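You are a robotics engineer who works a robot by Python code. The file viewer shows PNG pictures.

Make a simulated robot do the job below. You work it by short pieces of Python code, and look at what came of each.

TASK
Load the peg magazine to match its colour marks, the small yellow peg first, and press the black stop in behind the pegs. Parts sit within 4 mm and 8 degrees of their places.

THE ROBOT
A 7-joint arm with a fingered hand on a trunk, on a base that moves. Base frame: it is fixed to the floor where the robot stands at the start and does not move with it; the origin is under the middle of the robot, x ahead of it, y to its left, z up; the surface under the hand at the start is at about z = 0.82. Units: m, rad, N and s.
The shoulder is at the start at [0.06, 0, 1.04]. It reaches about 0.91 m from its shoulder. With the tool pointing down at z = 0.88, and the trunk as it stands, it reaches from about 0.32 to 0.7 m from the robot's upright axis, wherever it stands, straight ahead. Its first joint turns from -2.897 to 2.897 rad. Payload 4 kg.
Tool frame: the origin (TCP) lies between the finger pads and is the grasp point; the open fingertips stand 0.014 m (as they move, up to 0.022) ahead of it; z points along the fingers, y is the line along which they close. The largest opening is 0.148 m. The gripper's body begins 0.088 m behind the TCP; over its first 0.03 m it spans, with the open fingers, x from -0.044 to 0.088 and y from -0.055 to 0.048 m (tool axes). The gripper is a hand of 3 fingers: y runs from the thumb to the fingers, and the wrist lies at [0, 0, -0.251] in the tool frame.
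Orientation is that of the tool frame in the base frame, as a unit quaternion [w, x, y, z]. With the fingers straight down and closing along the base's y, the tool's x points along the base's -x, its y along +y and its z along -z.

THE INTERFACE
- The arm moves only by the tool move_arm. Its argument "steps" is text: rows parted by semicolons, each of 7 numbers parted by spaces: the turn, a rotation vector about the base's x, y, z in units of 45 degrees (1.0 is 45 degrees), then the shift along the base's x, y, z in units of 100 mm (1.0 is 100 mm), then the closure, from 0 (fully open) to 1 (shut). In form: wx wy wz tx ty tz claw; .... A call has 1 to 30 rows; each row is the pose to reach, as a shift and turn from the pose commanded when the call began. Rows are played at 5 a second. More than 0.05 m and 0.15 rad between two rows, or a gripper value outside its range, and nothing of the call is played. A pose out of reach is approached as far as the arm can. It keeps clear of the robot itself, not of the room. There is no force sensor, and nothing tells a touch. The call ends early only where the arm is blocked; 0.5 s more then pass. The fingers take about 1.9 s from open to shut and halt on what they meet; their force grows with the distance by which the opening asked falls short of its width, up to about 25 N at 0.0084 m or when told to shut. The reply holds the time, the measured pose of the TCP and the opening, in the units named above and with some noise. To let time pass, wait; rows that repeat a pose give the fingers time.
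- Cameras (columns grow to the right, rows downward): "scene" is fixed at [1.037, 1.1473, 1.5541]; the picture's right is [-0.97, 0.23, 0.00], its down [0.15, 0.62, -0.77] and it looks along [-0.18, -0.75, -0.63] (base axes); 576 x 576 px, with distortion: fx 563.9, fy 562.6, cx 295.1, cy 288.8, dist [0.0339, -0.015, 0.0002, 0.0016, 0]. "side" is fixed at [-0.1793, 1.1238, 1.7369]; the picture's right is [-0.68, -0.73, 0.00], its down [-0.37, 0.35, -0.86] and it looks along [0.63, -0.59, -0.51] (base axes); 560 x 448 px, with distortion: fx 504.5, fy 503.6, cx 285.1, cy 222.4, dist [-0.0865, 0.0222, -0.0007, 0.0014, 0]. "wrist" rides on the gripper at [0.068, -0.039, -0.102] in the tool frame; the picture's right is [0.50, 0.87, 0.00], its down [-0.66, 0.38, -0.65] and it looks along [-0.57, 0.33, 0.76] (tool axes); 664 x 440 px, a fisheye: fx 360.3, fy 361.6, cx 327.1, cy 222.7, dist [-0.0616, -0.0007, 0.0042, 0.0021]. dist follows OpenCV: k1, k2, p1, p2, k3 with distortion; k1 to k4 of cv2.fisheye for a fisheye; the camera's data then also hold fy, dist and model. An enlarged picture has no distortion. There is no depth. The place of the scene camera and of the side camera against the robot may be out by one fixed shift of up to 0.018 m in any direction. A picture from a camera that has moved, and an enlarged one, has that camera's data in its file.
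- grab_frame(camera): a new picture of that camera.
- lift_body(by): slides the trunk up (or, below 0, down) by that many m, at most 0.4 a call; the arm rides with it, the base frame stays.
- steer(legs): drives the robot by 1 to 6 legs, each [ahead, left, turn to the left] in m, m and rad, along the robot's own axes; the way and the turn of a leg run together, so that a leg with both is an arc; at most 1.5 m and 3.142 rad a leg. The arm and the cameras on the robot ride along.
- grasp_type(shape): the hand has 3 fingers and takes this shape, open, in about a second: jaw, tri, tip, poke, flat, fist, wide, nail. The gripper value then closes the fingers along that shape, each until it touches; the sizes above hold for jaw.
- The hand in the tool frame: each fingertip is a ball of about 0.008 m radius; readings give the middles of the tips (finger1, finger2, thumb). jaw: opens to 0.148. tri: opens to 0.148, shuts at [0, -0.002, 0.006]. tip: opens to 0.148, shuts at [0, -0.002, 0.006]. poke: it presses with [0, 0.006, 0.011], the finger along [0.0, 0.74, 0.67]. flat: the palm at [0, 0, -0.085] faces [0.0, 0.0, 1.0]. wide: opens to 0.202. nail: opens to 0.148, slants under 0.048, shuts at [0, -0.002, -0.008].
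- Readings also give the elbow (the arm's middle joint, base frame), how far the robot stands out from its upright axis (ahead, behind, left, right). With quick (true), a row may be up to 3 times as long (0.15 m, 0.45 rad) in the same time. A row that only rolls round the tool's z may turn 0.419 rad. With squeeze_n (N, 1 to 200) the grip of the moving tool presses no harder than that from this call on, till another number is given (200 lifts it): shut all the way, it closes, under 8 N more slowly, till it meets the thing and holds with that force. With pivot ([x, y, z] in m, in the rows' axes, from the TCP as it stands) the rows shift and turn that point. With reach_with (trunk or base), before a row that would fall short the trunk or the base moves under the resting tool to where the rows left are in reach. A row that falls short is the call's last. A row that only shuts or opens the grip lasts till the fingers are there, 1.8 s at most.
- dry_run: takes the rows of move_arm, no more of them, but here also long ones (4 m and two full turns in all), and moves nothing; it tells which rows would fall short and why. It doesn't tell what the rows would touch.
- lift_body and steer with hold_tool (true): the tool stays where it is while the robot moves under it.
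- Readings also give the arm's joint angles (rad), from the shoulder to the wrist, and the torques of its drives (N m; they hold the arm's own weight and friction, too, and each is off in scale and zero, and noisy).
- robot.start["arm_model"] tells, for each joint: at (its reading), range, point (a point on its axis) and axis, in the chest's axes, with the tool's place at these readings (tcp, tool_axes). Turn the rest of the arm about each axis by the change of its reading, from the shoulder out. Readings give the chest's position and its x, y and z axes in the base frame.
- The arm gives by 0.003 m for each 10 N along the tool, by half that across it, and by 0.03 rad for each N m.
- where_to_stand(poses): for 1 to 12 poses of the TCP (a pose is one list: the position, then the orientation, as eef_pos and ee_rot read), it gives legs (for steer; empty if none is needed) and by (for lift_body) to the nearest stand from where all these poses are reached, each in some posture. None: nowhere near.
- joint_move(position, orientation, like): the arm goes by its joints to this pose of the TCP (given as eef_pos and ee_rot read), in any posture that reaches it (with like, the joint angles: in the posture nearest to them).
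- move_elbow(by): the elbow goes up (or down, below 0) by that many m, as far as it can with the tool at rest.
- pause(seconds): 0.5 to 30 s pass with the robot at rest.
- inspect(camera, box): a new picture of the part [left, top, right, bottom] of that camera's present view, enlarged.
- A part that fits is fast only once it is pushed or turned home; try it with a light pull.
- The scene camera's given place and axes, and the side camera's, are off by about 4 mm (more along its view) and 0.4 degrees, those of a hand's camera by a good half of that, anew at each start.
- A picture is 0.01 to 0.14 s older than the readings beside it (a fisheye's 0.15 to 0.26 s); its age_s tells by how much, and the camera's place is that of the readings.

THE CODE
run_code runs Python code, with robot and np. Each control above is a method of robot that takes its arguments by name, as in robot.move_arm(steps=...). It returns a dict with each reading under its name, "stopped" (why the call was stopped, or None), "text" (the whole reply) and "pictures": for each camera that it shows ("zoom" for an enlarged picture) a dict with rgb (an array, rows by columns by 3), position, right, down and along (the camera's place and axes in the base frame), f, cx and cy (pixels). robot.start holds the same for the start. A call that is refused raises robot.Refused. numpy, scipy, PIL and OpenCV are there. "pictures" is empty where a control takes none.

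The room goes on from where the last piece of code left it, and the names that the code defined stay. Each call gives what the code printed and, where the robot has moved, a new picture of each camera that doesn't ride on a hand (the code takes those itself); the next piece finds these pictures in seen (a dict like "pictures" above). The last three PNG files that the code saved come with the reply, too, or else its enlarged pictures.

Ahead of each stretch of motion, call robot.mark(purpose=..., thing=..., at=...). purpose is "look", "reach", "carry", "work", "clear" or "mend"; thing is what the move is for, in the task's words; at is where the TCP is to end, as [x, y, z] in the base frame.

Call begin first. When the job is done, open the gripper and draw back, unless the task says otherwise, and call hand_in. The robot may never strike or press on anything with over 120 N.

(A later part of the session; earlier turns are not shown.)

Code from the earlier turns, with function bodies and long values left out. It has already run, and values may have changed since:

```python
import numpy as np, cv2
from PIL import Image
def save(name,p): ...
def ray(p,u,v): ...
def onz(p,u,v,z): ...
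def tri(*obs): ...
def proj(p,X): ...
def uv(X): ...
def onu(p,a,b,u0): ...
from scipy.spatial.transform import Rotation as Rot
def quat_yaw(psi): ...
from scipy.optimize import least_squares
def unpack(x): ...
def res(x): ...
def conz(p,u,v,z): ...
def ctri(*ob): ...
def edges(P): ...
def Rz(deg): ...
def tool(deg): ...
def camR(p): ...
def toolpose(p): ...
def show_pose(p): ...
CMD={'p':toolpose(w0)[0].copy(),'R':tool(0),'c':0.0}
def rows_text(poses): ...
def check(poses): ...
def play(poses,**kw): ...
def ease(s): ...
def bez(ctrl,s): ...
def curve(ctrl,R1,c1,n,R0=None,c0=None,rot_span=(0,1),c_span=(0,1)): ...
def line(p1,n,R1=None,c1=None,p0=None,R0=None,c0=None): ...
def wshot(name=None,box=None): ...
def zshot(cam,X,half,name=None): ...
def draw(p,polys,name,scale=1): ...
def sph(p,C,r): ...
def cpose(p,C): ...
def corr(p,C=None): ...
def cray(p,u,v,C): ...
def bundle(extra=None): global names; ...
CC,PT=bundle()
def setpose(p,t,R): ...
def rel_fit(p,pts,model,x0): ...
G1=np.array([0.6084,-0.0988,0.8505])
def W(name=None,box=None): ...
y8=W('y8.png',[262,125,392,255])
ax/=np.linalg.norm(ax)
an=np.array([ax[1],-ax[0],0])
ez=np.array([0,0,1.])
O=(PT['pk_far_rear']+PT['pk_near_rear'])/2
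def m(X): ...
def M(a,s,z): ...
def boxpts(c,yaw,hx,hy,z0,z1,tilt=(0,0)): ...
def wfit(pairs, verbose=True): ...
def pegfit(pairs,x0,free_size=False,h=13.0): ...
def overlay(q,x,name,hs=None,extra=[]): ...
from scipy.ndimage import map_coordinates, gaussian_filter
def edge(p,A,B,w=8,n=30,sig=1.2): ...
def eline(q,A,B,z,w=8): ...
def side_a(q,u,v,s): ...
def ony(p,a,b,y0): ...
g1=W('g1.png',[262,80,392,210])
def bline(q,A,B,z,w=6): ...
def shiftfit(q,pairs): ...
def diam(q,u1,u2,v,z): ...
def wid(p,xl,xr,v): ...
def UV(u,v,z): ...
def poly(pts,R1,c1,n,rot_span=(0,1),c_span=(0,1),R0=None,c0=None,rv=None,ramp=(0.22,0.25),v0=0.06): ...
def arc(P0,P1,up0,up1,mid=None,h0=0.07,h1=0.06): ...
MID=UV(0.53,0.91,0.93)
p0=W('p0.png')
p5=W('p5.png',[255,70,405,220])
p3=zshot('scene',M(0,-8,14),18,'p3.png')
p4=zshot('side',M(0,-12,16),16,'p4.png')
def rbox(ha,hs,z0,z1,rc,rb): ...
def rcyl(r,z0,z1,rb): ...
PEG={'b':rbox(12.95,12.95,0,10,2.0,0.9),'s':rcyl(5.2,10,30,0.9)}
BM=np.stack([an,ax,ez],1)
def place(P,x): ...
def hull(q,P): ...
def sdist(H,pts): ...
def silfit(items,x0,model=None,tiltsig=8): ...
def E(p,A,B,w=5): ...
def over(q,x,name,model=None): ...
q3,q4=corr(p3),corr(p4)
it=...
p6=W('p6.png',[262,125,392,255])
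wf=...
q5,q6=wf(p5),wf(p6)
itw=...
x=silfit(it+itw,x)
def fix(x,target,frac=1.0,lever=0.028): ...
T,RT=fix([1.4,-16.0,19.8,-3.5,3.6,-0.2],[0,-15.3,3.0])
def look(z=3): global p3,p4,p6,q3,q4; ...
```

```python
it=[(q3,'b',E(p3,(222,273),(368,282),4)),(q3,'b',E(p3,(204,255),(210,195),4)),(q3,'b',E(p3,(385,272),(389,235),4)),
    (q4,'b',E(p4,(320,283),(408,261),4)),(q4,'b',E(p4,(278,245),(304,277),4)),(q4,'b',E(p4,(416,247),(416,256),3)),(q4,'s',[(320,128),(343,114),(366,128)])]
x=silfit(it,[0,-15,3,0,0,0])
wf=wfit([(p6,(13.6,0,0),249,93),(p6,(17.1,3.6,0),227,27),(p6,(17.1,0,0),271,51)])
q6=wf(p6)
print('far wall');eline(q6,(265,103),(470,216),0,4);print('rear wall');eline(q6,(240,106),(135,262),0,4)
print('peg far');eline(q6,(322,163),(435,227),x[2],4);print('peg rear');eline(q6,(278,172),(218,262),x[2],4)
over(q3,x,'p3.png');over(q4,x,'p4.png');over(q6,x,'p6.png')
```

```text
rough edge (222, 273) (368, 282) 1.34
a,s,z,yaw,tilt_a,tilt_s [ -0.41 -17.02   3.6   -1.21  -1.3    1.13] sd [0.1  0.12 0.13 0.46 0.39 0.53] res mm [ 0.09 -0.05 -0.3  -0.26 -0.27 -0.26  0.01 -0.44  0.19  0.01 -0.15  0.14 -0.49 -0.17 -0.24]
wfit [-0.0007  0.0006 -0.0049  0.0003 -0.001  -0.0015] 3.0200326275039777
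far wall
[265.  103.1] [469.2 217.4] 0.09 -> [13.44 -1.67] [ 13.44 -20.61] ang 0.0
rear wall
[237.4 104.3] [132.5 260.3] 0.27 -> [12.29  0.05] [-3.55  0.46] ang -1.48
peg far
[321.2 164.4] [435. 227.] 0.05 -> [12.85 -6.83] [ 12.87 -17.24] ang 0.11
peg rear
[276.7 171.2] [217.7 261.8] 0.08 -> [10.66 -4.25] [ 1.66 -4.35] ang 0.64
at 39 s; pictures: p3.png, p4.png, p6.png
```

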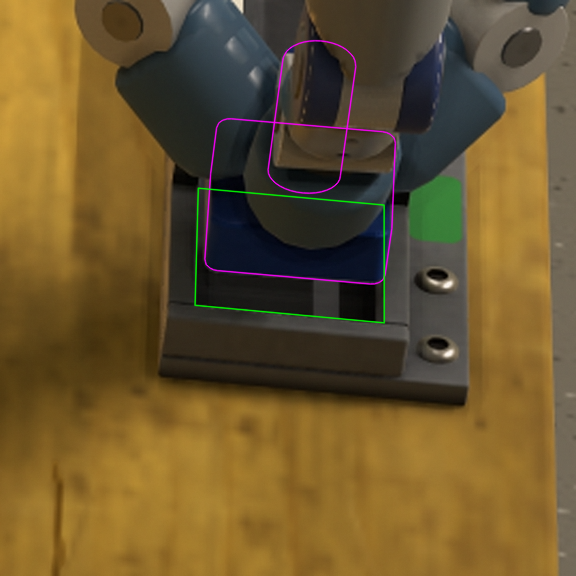

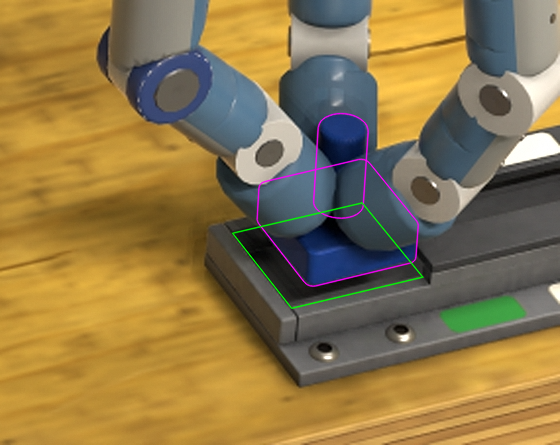

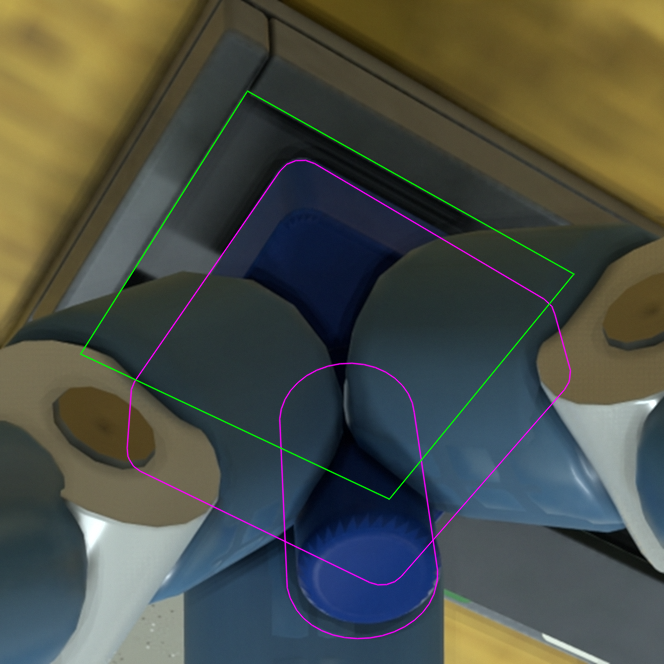

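```python
P0=CMD['p'].copy(); d=(0.2*an+1.6*ax)/1000
path=[(P0+d*0.8-0.002*ez,CMD['R'],1.0),(P0+d-0.0065*ez,CMD['R'],1.0),(P0+d-0.0104*ez,CMD['R'],1.0)]
r=play(path); look()
```

```text
{'stopped': None, 'time_s': 39.8, 'eef_pos': [0.5267, 0.1687, 0.8474], 'ee_rot': [0.029, 0.984, -0.176, -0.008], 'grip_width': 0.0053, 'joint angles': [0.834, 0.944, -0.548, 1.62, 0.658, 0.709, -0.127], 'joint torques': [0.91, -16.34, -3.37, -3.98, 0.02, -0.01, -0.06], 'fingertips': [[0.0102, 0.0062, 0.0043], [-0.0082, 0.0053, 0.0048], [-0.0006, -0.0068, 0.0051]]}
at 40 s; pictures: scene, side, p6.png, p3.png, p4.png
```

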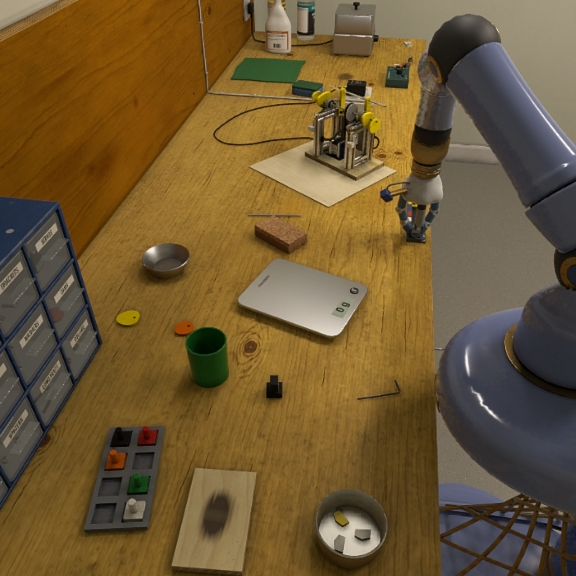

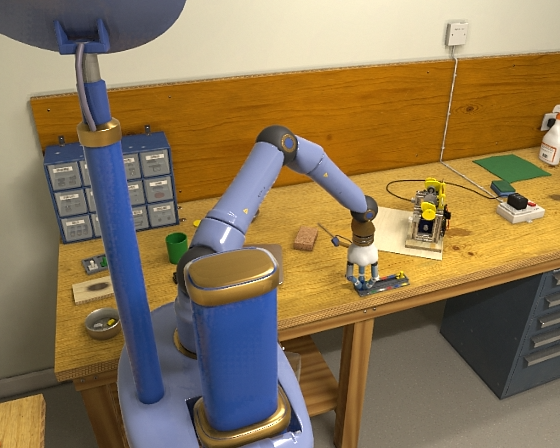

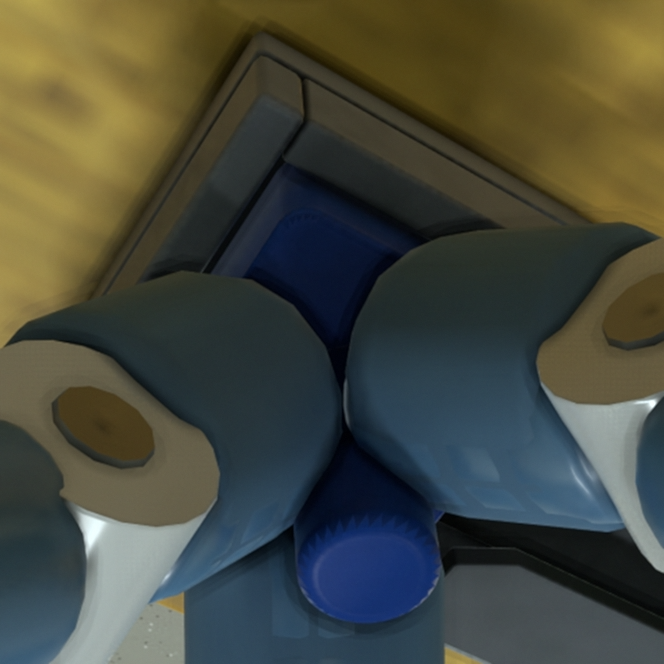

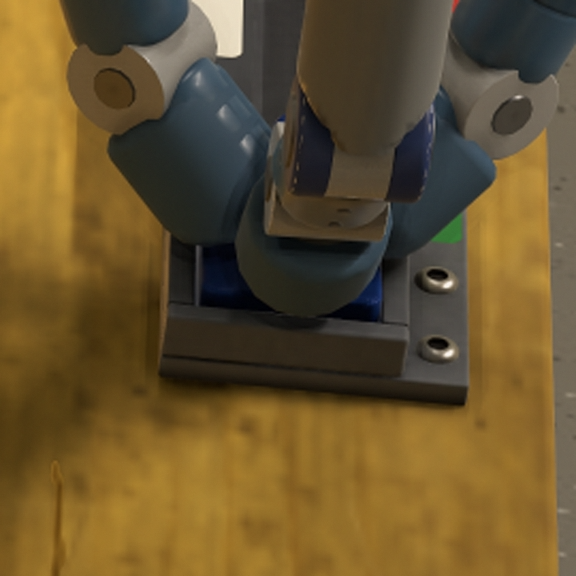

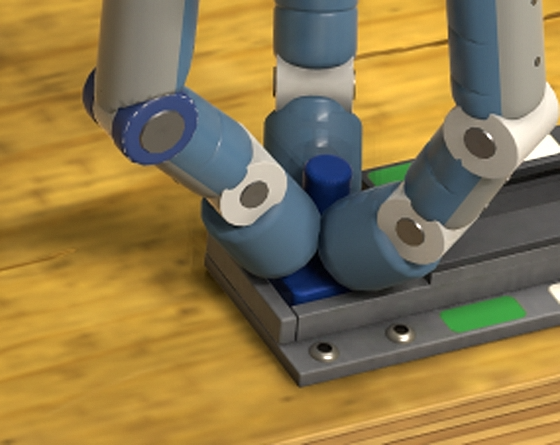

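```python
print(m(onz(q4,328,168,O[2]+0.0234)))
SEATB=CMD['p']-0.0006*ez
robot.mark(purpose='work',thing='blue peg',at=list(SEATB-0.106*ax))
path=[(SEATB-0.001*ax,CMD['R'],1.0)]+line(SEATB-0.018*ax,4,p0=SEATB-0.001*ax)
r=play(path)
p6=W('p6.png',[262,105,392,235]); p3=zshot('scene',M(0,-25,8),20,'p3.png'); p4=zshot('side',M(0,-25,10),16,'p4.png')
```

```text
[ -0.06 -13.75  23.4 ]
{'stopped': None, 'time_s': 41.1, 'eef_pos': [0.5194, 0.1551, 0.848], 'ee_rot': [0.027, 0.984, -0.177, -0.006], 'grip_width': 0.006, 'joint angles': [0.859, 0.977, -0.552, 1.546, 0.648, 0.754, -0.113], 'joint torques': [1.52, -16.14, -4.31, -6.85, 0.39, -1.98, 0.0], 'fingertips': [[0.0101, 0.0038, 0.0046], [-0.0095, 0.0035, 0.0047], [0.0006, -0.0086, 0.0048]]}
at 41 s; pictures: scene, side, p6.png, p3.png, p4.png
```

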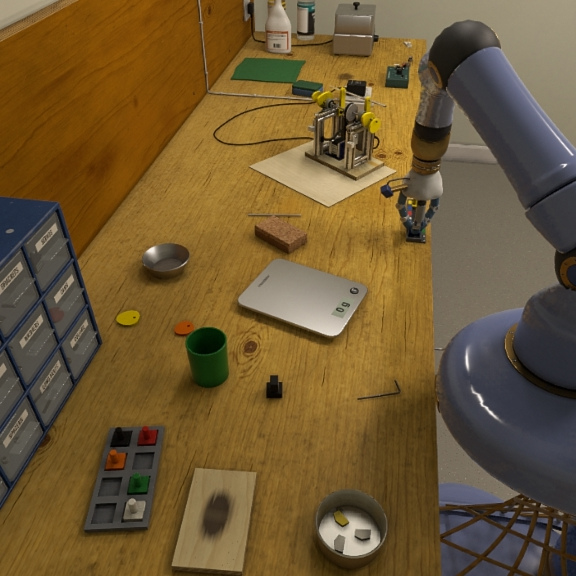

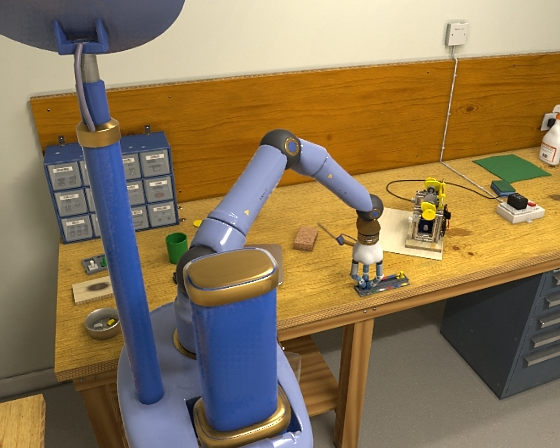

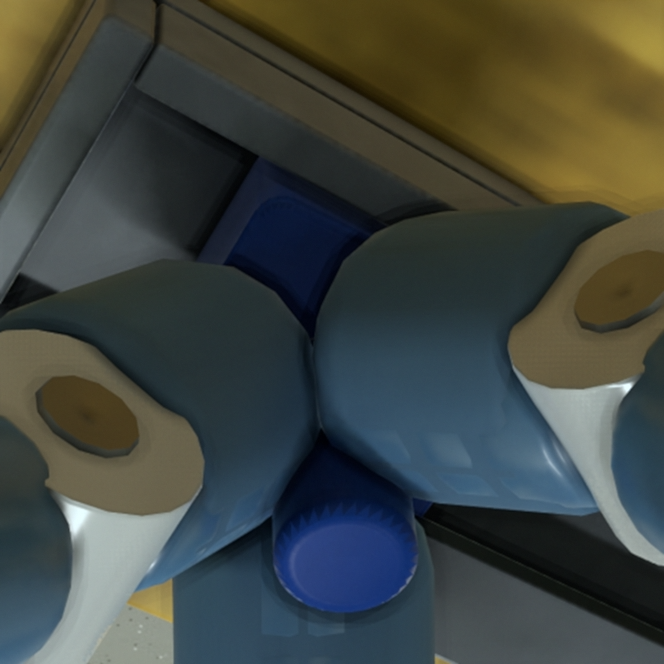

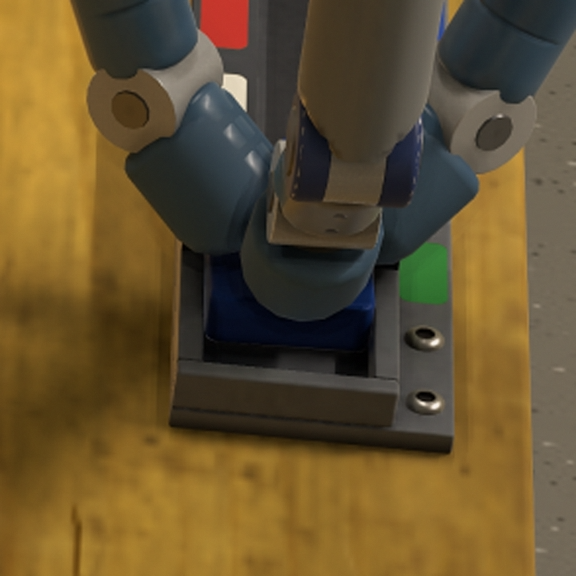

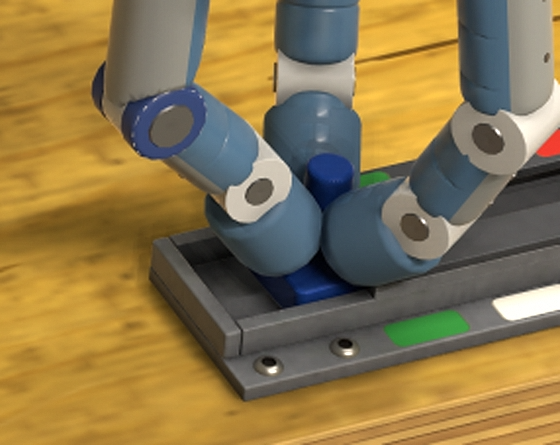

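```python
robot.mark(purpose='mend',thing='blue peg',at=list(CMD['p']+0.002*ax+0.003*ez))
P0=CMD['p'].copy()
path=[(P0+0.003*ax+0.0005*ez,CMD['R'],0.93),(P0+0.002*ax+0.002*ez,tool(-201.5),0.87),(P0+0.001*ax+0.003*ez,tool(-201.5),0.86)]
r=play(path)
p6=W('p6.png',[262,125,392,255]); p3=zshot('scene',M(0,-25,8),20,'p3.png'); p4=zshot('side',M(0,-25,10),16,'p4.png')
```

```text
{'stopped': None, 'time_s': 42.2, 'eef_pos': [0.5209, 0.1525, 0.8498], 'ee_rot': [0.002, 0.983, -0.185, -0.001], 'grip_width': 0.0227, 'joint angles': [0.88, 1.004, -0.557, 1.478, 0.637, 0.843, -0.08], 'joint torques': [0.52, -16.72, -3.49, -4.16, -0.02, -0.01, -0.02], 'fingertips': [[0.015, 0.0083, 0.0041], [-0.0139, 0.0072, 0.0041], [0.0003, -0.0178, 0.005]]}
at 42 s; pictures: scene, side, p6.png, p3.png, p4.png
```

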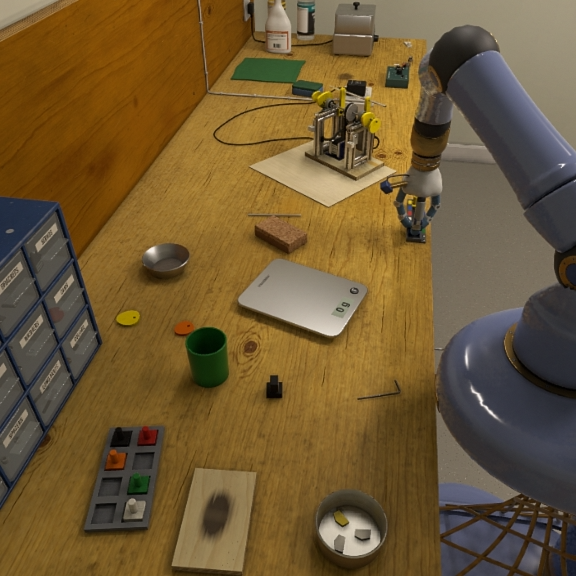

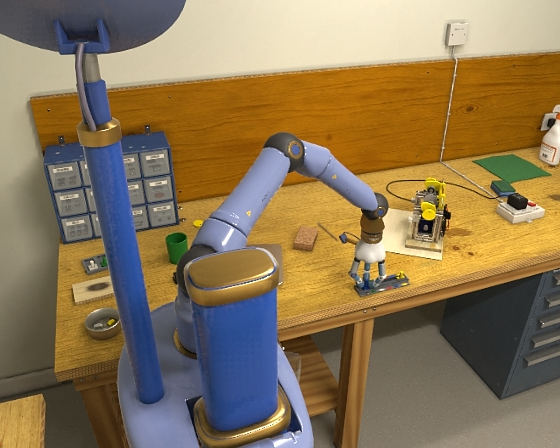

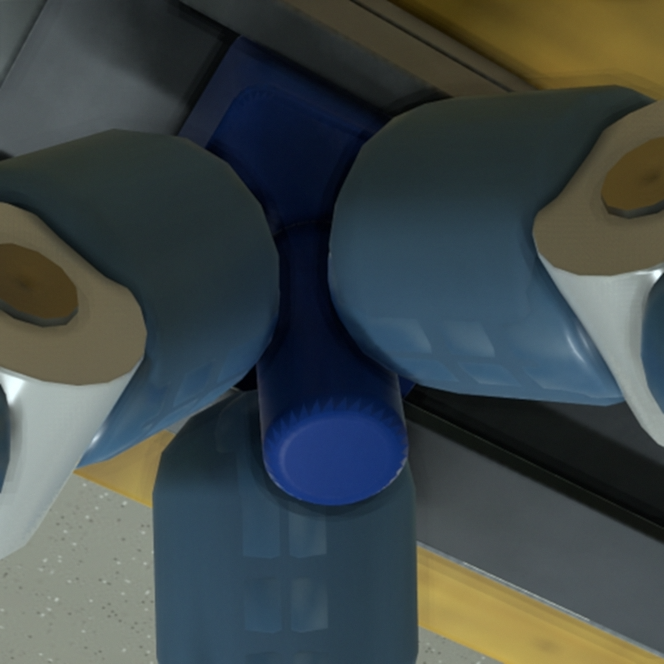

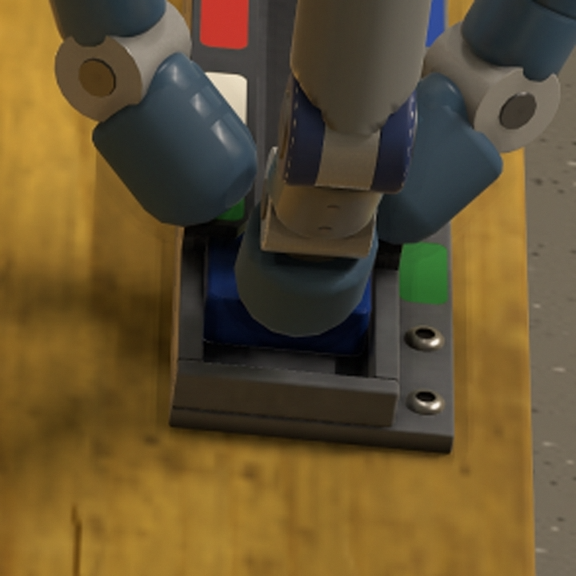

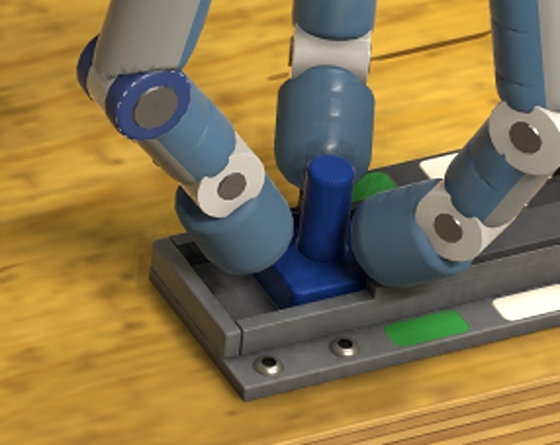

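```python
P1=CMD['p']+(-2.0*ax-0.9*an+1.0*ez)/1000
r=play([(P1,CMD['R'],0.87),(P1,CMD['R'],1.0)],squeeze_n=10)
p6=W('p6.png',[262,125,392,255]); p4=zshot('side',M(0,-25,10),16,'p4.png'); print(CMD['p'],m(CMD['p']))
```

```text
{'stopped': None, 'time_s': 43.3, 'eef_pos': [0.5184, 0.1504, 0.851], 'ee_rot': [-0.002, 0.983, -0.186, 0.0], 'grip_width': 0.0179, 'joint angles': [0.887, 1.011, -0.557, 1.459, 0.632, 0.86, -0.079], 'joint torques': [0.21, -18.14, -3.74, -4.4, 0.01, 0.1, -0.01], 'fingertips': [[0.0096, 0.006, 0.0031], [-0.0087, 0.0049, 0.0031], [0.0, -0.011, 0.0029]]}
[0.5176 0.151  0.8503] [ -1.31 -31.2   22.94]
at 43 s; pictures: scene, side, p6.png, p4.png
```

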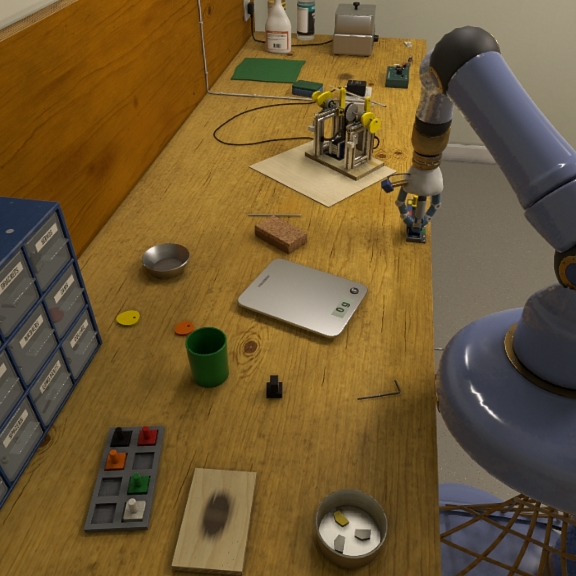

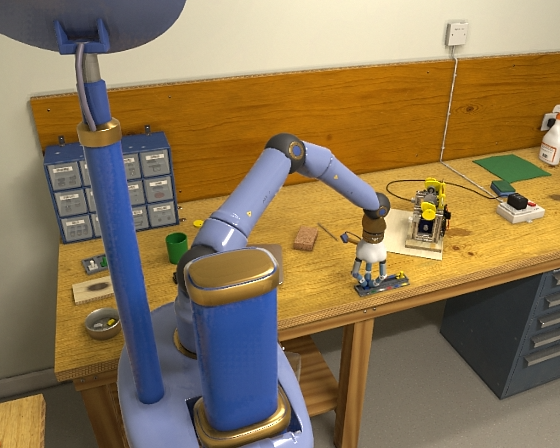

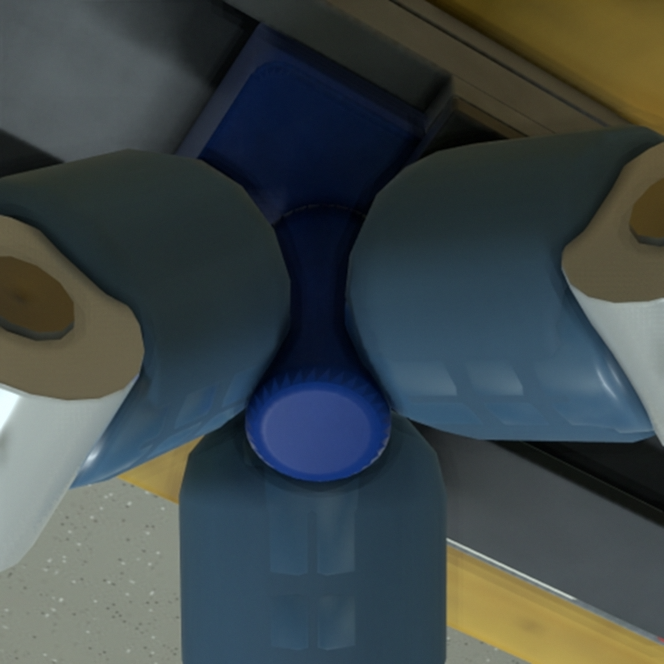

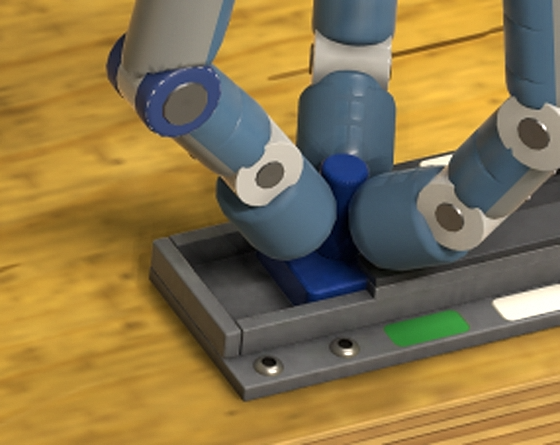

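```python
s_now=m(onz(corr(p4),344,166,O[2]+0.0234)); print(s_now)
P1=CMD['p']+(-120.3-s_now[1])*ax/1000
robot.mark(purpose='work',thing='blue peg',at=list(P1))
r=play(line(P1,8))
p6=W('p6.png',[262,125,392,255]); p4=zshot('side',M(0,-125,10),16,'p4.png')
```

```text
[ -0.33 -30.54  23.4 ]
{'stopped': None, 'time_s': 45.4, 'eef_pos': [0.4829, 0.068, 0.8506], 'ee_rot': [-0.002, 0.983, -0.186, 0.0], 'grip_width': 0.0154, 'joint angles': [1.061, 1.248, -0.564, 0.908, 0.595, 1.126, 0.031], 'joint torques': [0.16, -21.15, -3.23, -5.08, 0.09, -0.13, -0.05], 'fingertips': [[0.0096, 0.006, 0.0031], [-0.0087, 0.0049, 0.0031], [0.0004, -0.0106, 0.004]]}
at 45 s; pictures: scene, side, p6.png, p4.png
```

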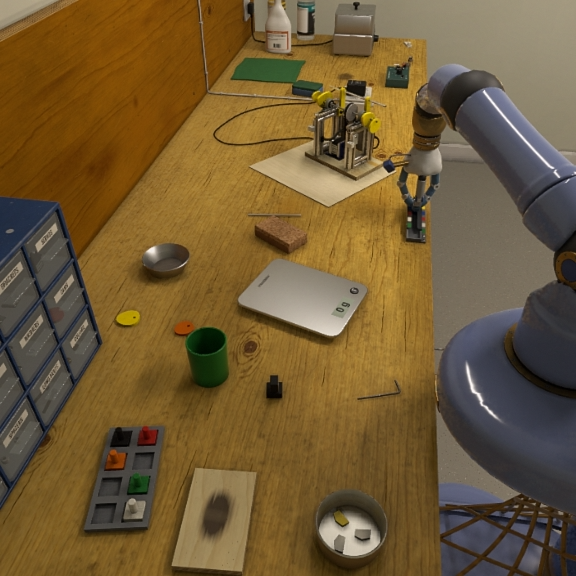

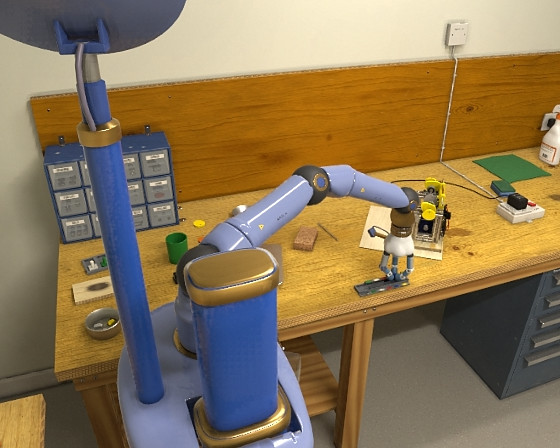

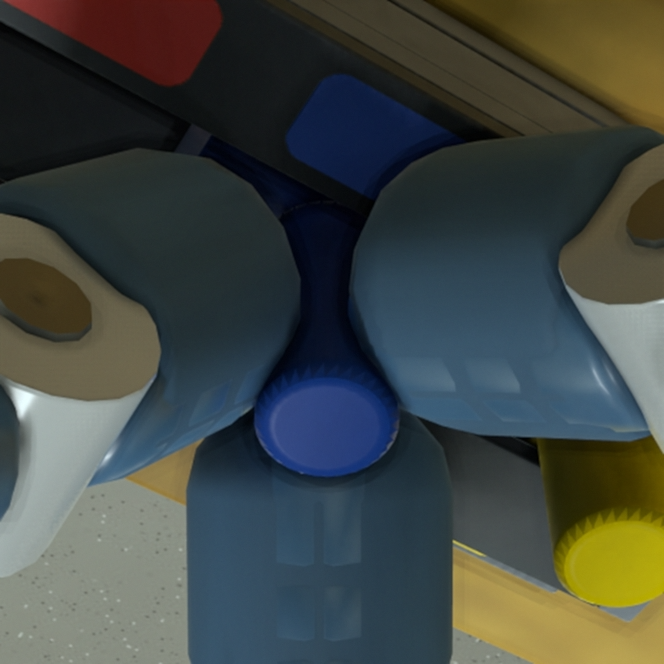

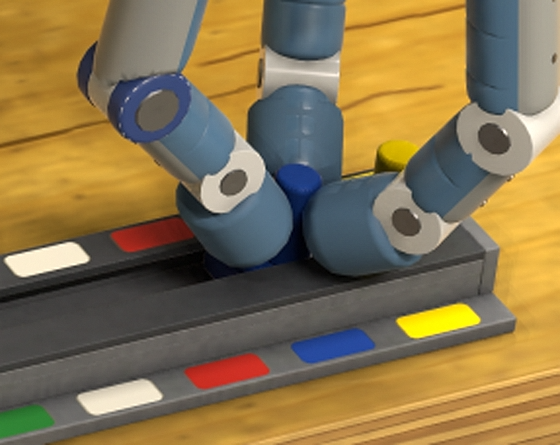

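```python
q4=corr(p4); print('blue',m(onz(q4,298,177,O[2]+0.0234)),'yellow',m(onz(q4,399,152,O[2]+0.0234)))
qg=corr(g1); c_=[onz(qg,*p,0.8295) for p in [(250,131),(510,277),(360,494)]]
TE=np.array([np.cos(np.radians(79.0)),np.sin(np.radians(79.0)),0]); TN=np.array([TE[1],-TE[0],0]); TC=(c_[0]+c_[2])/2
def tray(i,j,sn,se): return TC+TN*(0.0398*i+0.0145*sn)+TE*(0.0398*j+0.0145*se)   # i=0 near column, j=0 blue, -1 red, 1 green, 2 white
REF=tool(-92).inv().apply(onz(corr(y8),313,424,0.8505-0.0023)-G1); print('ref',REF)
GOFF=np.array([1.1462,0.6264,0.8515])-PT['blue']
def gpos(n): P=PT[n]+GOFF; P[2]=0.8517; return P
def to_tray(n,name):
    P=CMD['p'].copy(); G=gpos(n)
    robot.mark(purpose='clear',thing=name[0],at=list(P+[0,0,0.03]))
    pa=poly(arc(P,G,0.028,0.028,mid=MID,h0=0.06,h1=0.07),tool(-101),0.83,28,rot_span=(0.15,0.8),c0=0.85,c_span=(0.1,0.4)); print(check(pa))
    play([(P,CMD['R'],0.85)])
    robot.mark(purpose='reach',thing=name[1],at=list(G))
    return play(pa)
r=to_tray('red',('blue peg','red peg'))
g3=W('g3.png',[262,125,392,255]); g0=W('g0.png',[212,65,442,295]); p4=zshot('side',M(0,-125,10),16,'p4.png')
```

```text
blue [  -0.57 -120.04   23.4 ] yellow [  -0.06 -145.45   23.4 ]
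ref [-0.0028  0.0021  0.0023]
[np.float64(0.04316129367227137), 0.1299578260194914]
{'stopped': None, 'time_s': 46.7, 'eef_pos': [0.4829, 0.0678, 0.8507], 'ee_rot': [-0.002, 0.983, -0.186, 0.0], 'grip_width': 0.0226, 'joint angles': [1.061, 1.248, -0.564, 0.909, 0.597, 1.124, 0.03], 'joint torques': [0.2, -20.64, -3.26, -5.19, 0.06, 0.08, -0.02], 'fingertips': [[0.0155, 0.0093, 0.0049], [-0.0153, 0.0087, 0.0054], [0.0002, -0.0185, 0.0048]]}
{'stopped': None, 'time_s': 52.8, 'eef_pos': [1.1375, 0.5885, 0.8489], 'ee_rot': [0.0, 0.772, 0.636, 0.0], 'grip_width': 0.026, 'joint angles': [-0.281, 1.127, -0.166, 1.044, 0.18, 0.986, -0.066], 'joint torques': [0.34, -20.6, -1.02, -5.6, 0.06, 0.02, -0.04], 'fingertips': [[0.018, 0.0096, 0.0058], [-0.0176, 0.01, 0.0062], [0.0004, -0.0196, 0.0053]]}
at 53 s; pictures: scene, side, g3.png, g0.png, p4.png
```

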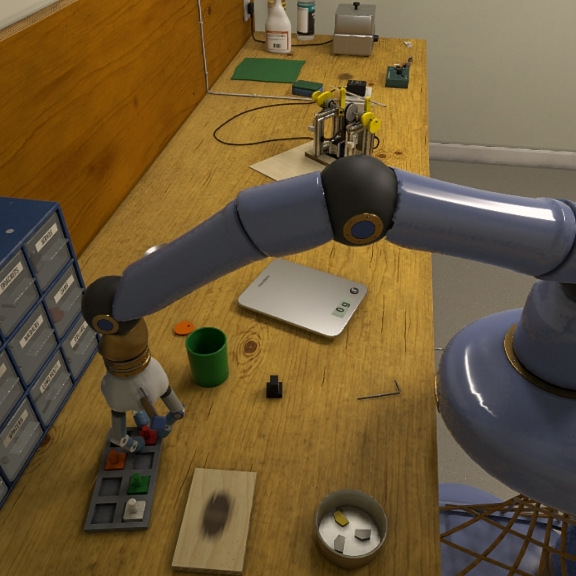

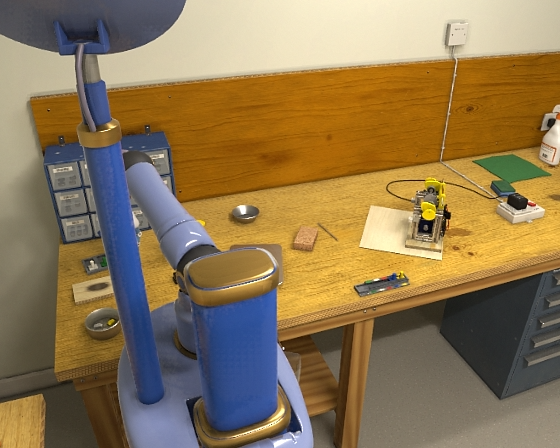

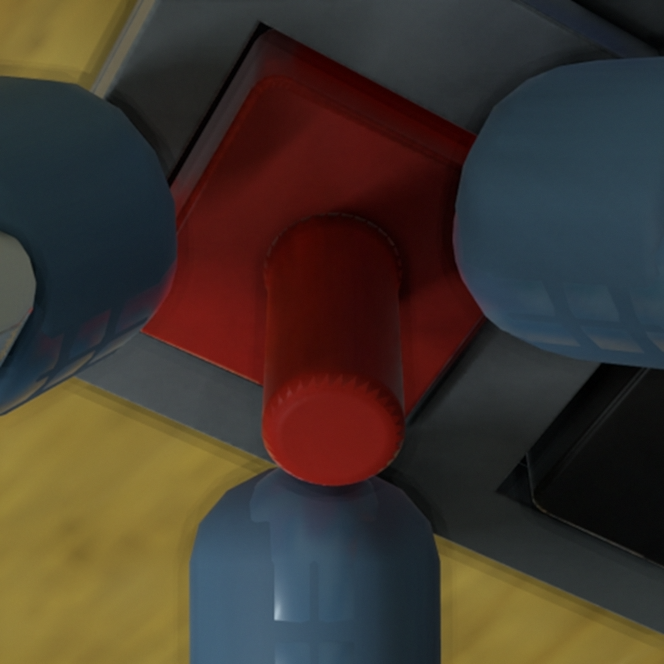

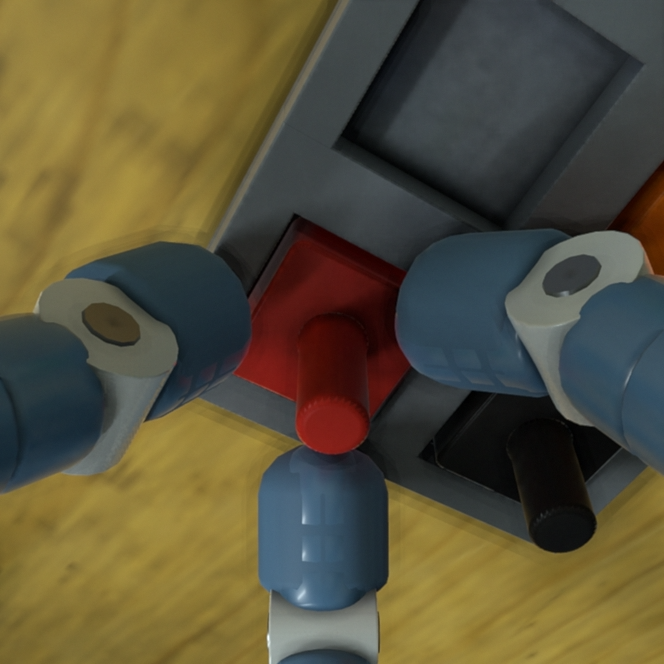

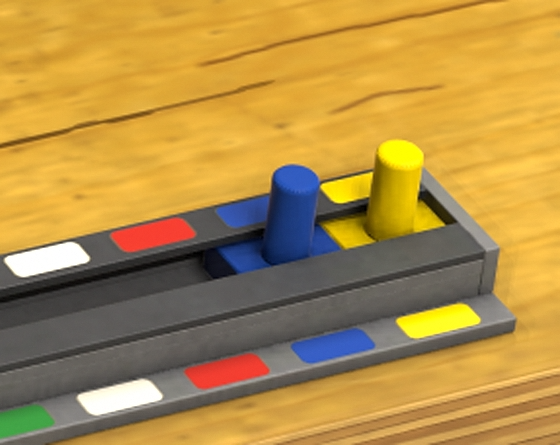

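```python
def grasp_corr(pairs,top,ztop=0.852):
    def rs(x):
        out=[]
        for p,X,u,v in pairs:
            qq=corr(p); qq['position']=qq['position']+x; out.append((proj(qq,X)[0]-[u,v])*1800/p['f'])
        return np.concatenate(out)
    s=least_squares(rs,np.zeros(3),x_scale=0.001); print('off',s.x,'res',s.fun.round(1))
    qq=corr(top[0]); qq['position']=qq['position']+s.x; X=onz(qq,top[1],top[2],ztop)
    rel=CMD['R'].inv().apply(X-(CMD['p']+s.x)); d=CMD['R'].apply(rel-REF); print('rel',rel,'move',d); return d
d=grasp_corr([(g0,tray(0,0,-1,-1),334,146),(g0,tray(0,0,1,1),643,64),(g0,tray(0,0,1,-1),507,232),(g0,tray(0,-1,-1,1),294,213),(g0,tray(1,-1,-1,-1),419,455),(g3,tray(0,-1,-1,1),259,21),(g3,tray(1,-1,-1,-1),497,490)],(g3,333,429))
e=bline(corr(g3),(152,335),(255,380),0.8315);e=bline(corr(g3),(418,405),(478,325),0.8315,4)
l,r_=wid(g3,262,405,429);print(l,r_,r_-l)
```

```text
off [-0.0005  0.0003  0.0001] res [-1.2 -2.2  2.3 -2.9 -1.6 21.9  2.3 -5.7 -3.9 -2.2  2.2 -4.7 -1.3 -4.4]
rel [-0.0008  0.0026 -0.0002] move [0.0009 0.0019 0.0025]
0.09 [1.1289 0.5751 0.8315] [1.1383 0.5733 0.8315] 79.49
0.18 [1.152  0.5756 0.8315] [1.1538 0.5849 0.8315] 79.02
261.5322857509805 404.3895194094254 142.8572336584449
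at 53 s; pictures: none, as the robot has not moved
```

```python
old=g3
g3=W(None,[262,125,392,255]); print('same picture?',np.abs(gaussian_filter(g3['rgb'].astype(float)-old['rgb'],(2,2,0))).max())
r=robot.pause(seconds=0.5); print(r['eef_pos'],r['time_s'])
g3=W('g3.png',[262,125,392,255]); g0=W('g0.png',[212,65,442,295]); print('same picture?',np.abs(gaussian_filter(g3['rgb'].astype(float)-old['rgb'],(2,2,0))).max())
```

```text
same picture? 2.1938937666503184
[1.1379, 0.5888, 0.8488] 53.3
same picture? 90.44337355864297
at 53 s; pictures: scene, side, g3.png, g0.png
```

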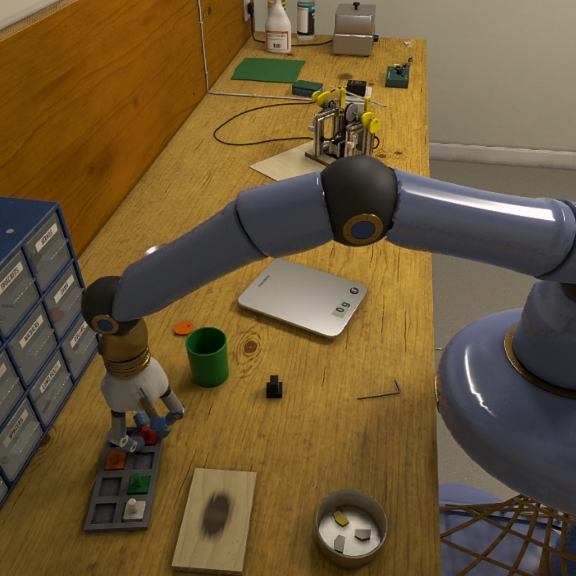

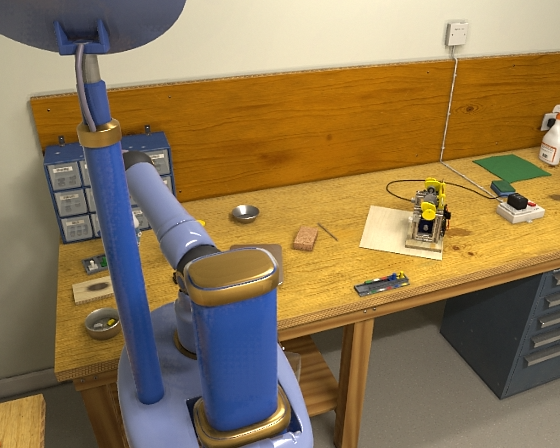

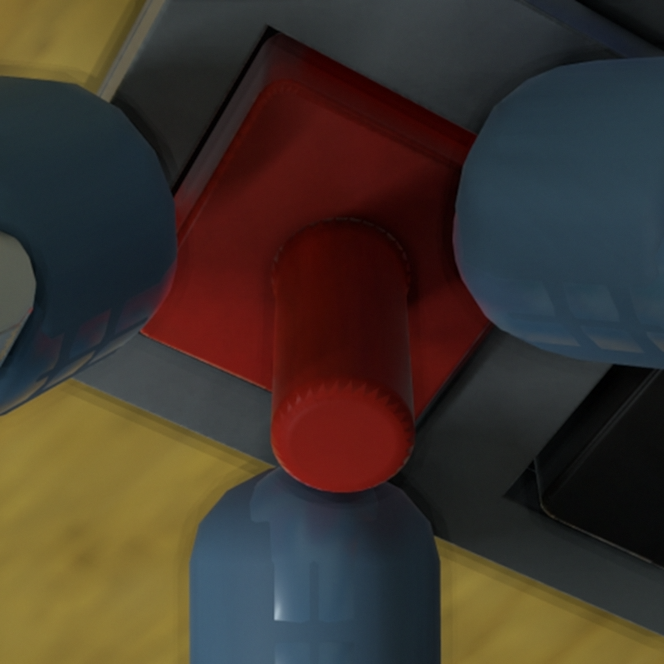

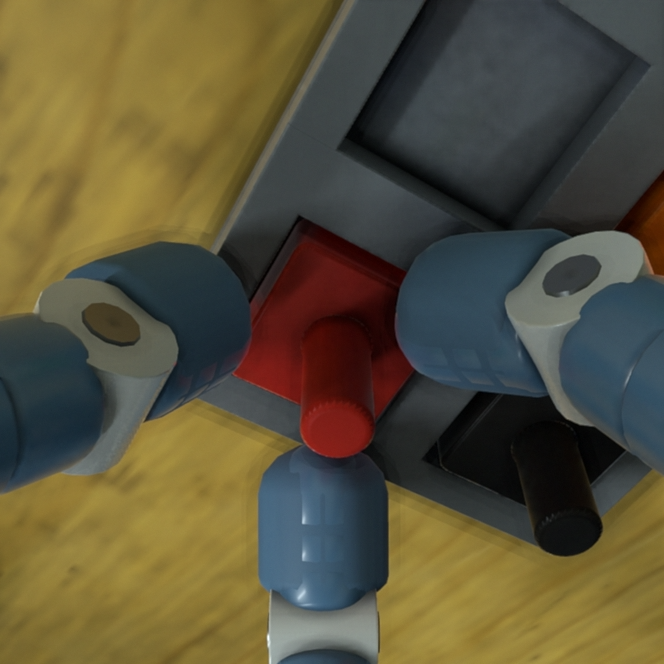

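```python
G=CMD['p']+np.array([0.00185,0.0006,0.0012])
r=play([(G,CMD['R'],0.85),(G,CMD['R'],0.87),(G,CMD['R'],1.0)],squeeze_n=12)
g4=W('g4.png',[262,125,392,255])
```

```text
{'stopped': None, 'time_s': 55.7, 'eef_pos': [1.1411, 0.5869, 0.8518], 'ee_rot': [0.0, 0.772, 0.636, 0.0], 'grip_width': 0.0124, 'joint angles': [-0.283, 1.131, -0.166, 1.026, 0.18, 0.997, -0.063], 'joint torques': [0.18, -20.48, -1.14, -5.78, 0.05, 0.07, -0.02], 'fingertips': [[0.0091, 0.0052, 0.0037], [-0.0074, 0.0054, 0.0044], [0.0004, -0.0118, 0.0042]]}
at 56 s; pictures: scene, side, g4.png
```

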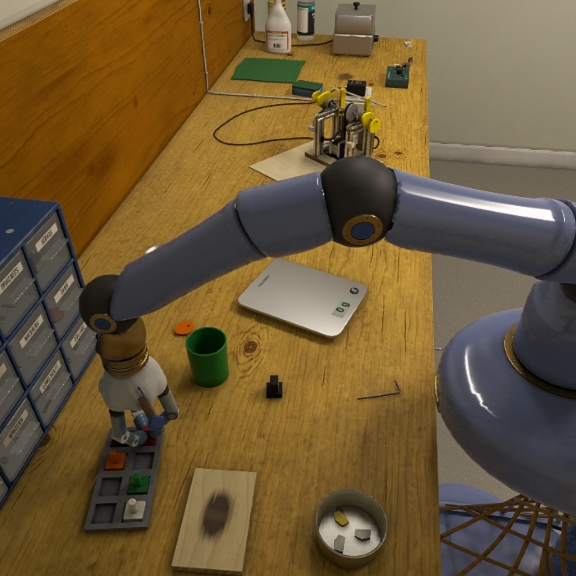

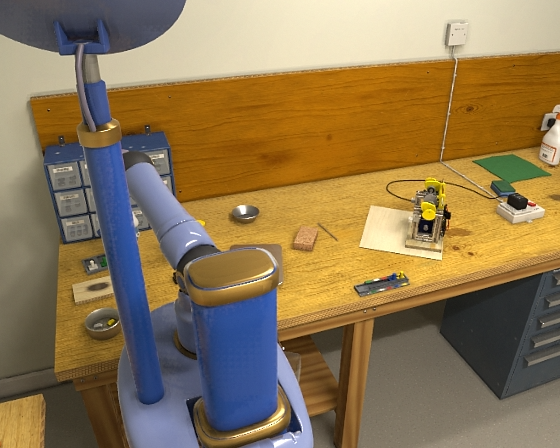

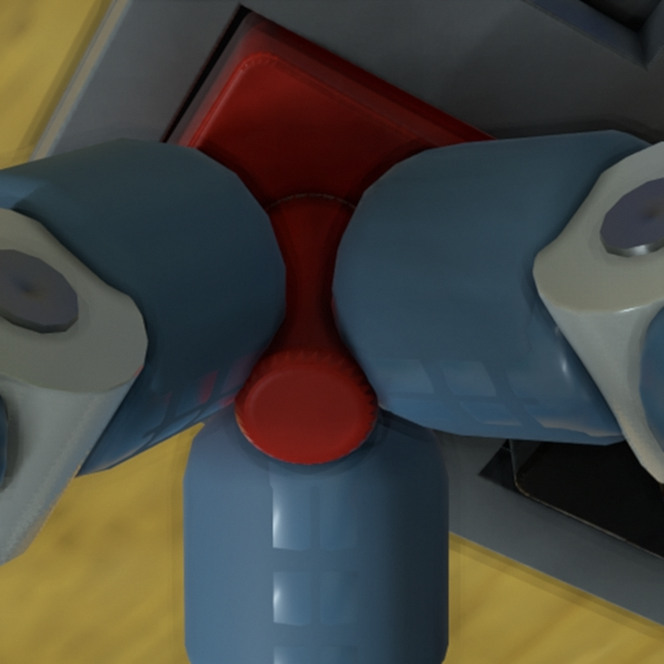

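```python
HP3=M(-1.0,-16.0,0); HP3[2]=0.867
def carry(name,psi,H=None):
    H=HP3 if H is None else H
    pa=poly(arc(CMD['p'],H,0.03,0.008,mid=MID),tool(psi),1.0,26,rot_span=(0.18,0.90),v0=0.04); print(check(pa))
    robot.mark(purpose='carry',thing=name,at=[float(H[0]),float(H[1]),0.852])
    return play(pa)
r=carry('red peg',-203.15); look()
```

```text
[np.float64(0.04145082089502295), 0.1282345453598533]
{'stopped': None, 'time_s': 61.2, 'eef_pos': [0.5243, 0.1642, 0.866], 'ee_rot': [-0.001, 0.98, -0.2, 0.001], 'grip_width': 0.0117, 'joint angles': [0.846, 0.951, -0.583, 1.538, 0.642, 0.852, -0.066], 'joint torques': [-0.31, -17.7, -3.48, -4.28, 0.09, 0.02, -0.05], 'fingertips': [[0.0085, 0.0051, 0.0054], [-0.0074, 0.0054, 0.0044], [0.0004, -0.0118, 0.0042]]}
at 61 s; pictures: scene, side, p6.png, p3.png, p4.png
```

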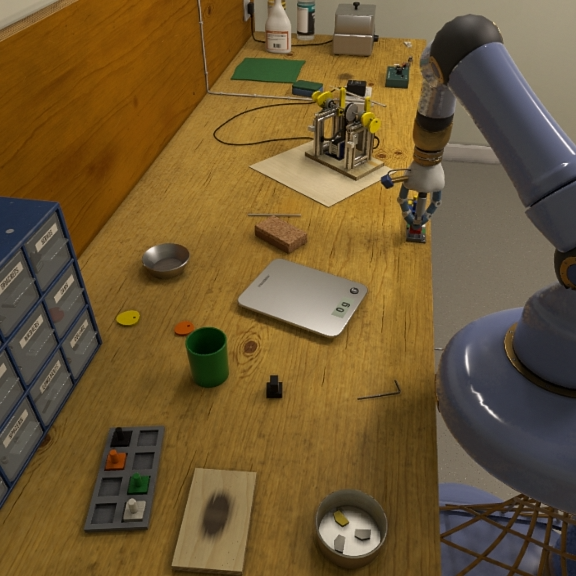

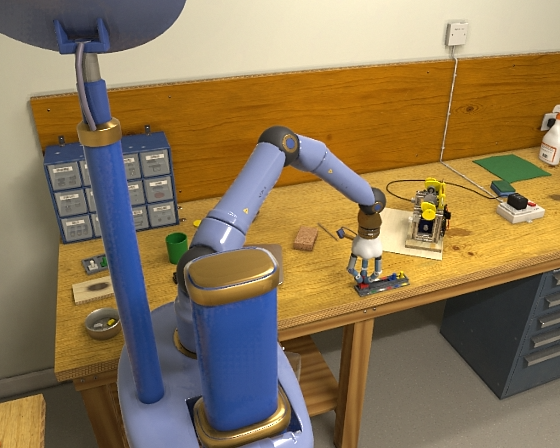

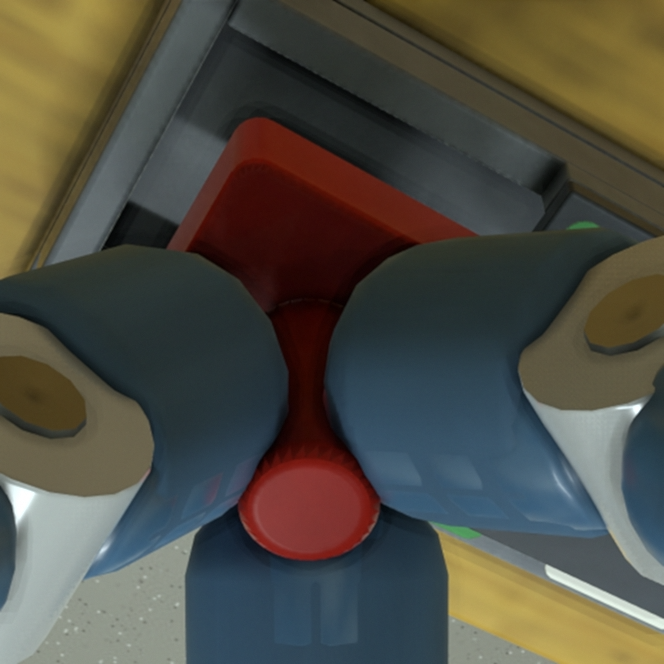

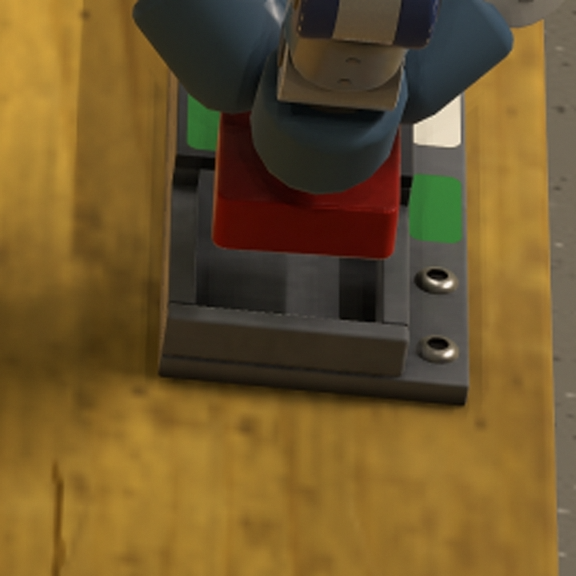

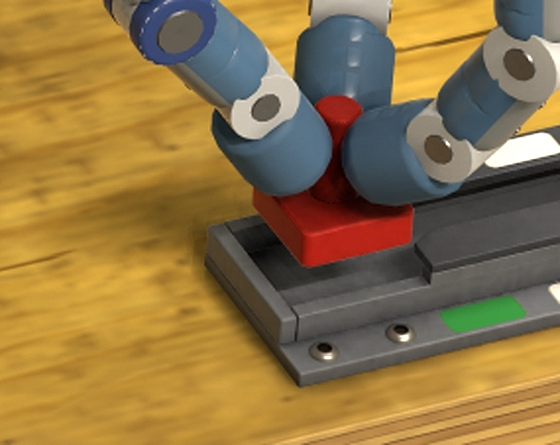

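```python
it=[(q3,'b',E(p3,(230,248),(378,258),4)),(q3,'b',E(p3,(214,232),(221,125),4)),(q3,'b',E(p3,(395,245),(400,205),4)),
    (q4,'b',E(p4,(316,265),(404,244),4)),(q4,'b',E(p4,(259,213),(299,258),4)),(q4,'b',E(p4,(412,212),(412,236),3)),(q4,'s',[(315,110),(338,96),(361,110)])]
x=silfit(it,[0,-15,8,0,0,0],tiltsig=2)
wf=wfit([(p6,(13.6,0,0),229,24),(p6,(13.6,-31,0),541,196),(p6,(17.1,-31,5.6),573,189)])
q6=wf(p6)
print('far wall');eline(q6,(250,36),(520,185),0,4);print('rear wall');eline(q6,(220,40),(110,235),0,4)
print('peg far');eline(q6,(280,124),(460,226),x[2],4);print('peg rear');eline(q6,(236,132),(174,238),x[2],4)
over(q3,x,'p3.png');over(q4,x,'p4.png');over(q6,x,'p6.png')
```

```text
rough edge (214, 232) (221, 125) 0.88
a,s,z,yaw,tilt_a,tilt_s [ -0.71 -15.2    8.93  -0.47  -0.92   1.38] sd [0.1  0.12 0.12 0.4  0.37 0.52] res mm [ 0.09 -0.19  0.18 -0.15  0.01  0.01 -0.18 -0.17  0.13 -0.03  0.03  0.05 -0.41 -0.23 -0.37]
wfit [ 0.0009  0.0004  0.0005 -0.001  -0.0021 -0.0012] 2.1584135036804315
far wall
[249.4  37.1] [520.1 184.8] 0.23 -> [13.42 -1.99] [ 13.35 -28.84] ang -0.15
rear wall
[217.   38.3] [108.2 234. ] 0.54 -> [12.01  0.29] [-8.77  0.52] ang -0.63
peg far
[279.9 124.1] [460.6 224.9] 0.11 -> [11.67 -6.  ] [ 11.25 -23.37] ang -1.39
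peg rear
[234.1 130.9] [172.3 237. ] 0.14 -> [ 9.36 -3.08] [-1.59 -2.96] ang -0.63
at 61 s; pictures: p3.png, p4.png, p6.png
```

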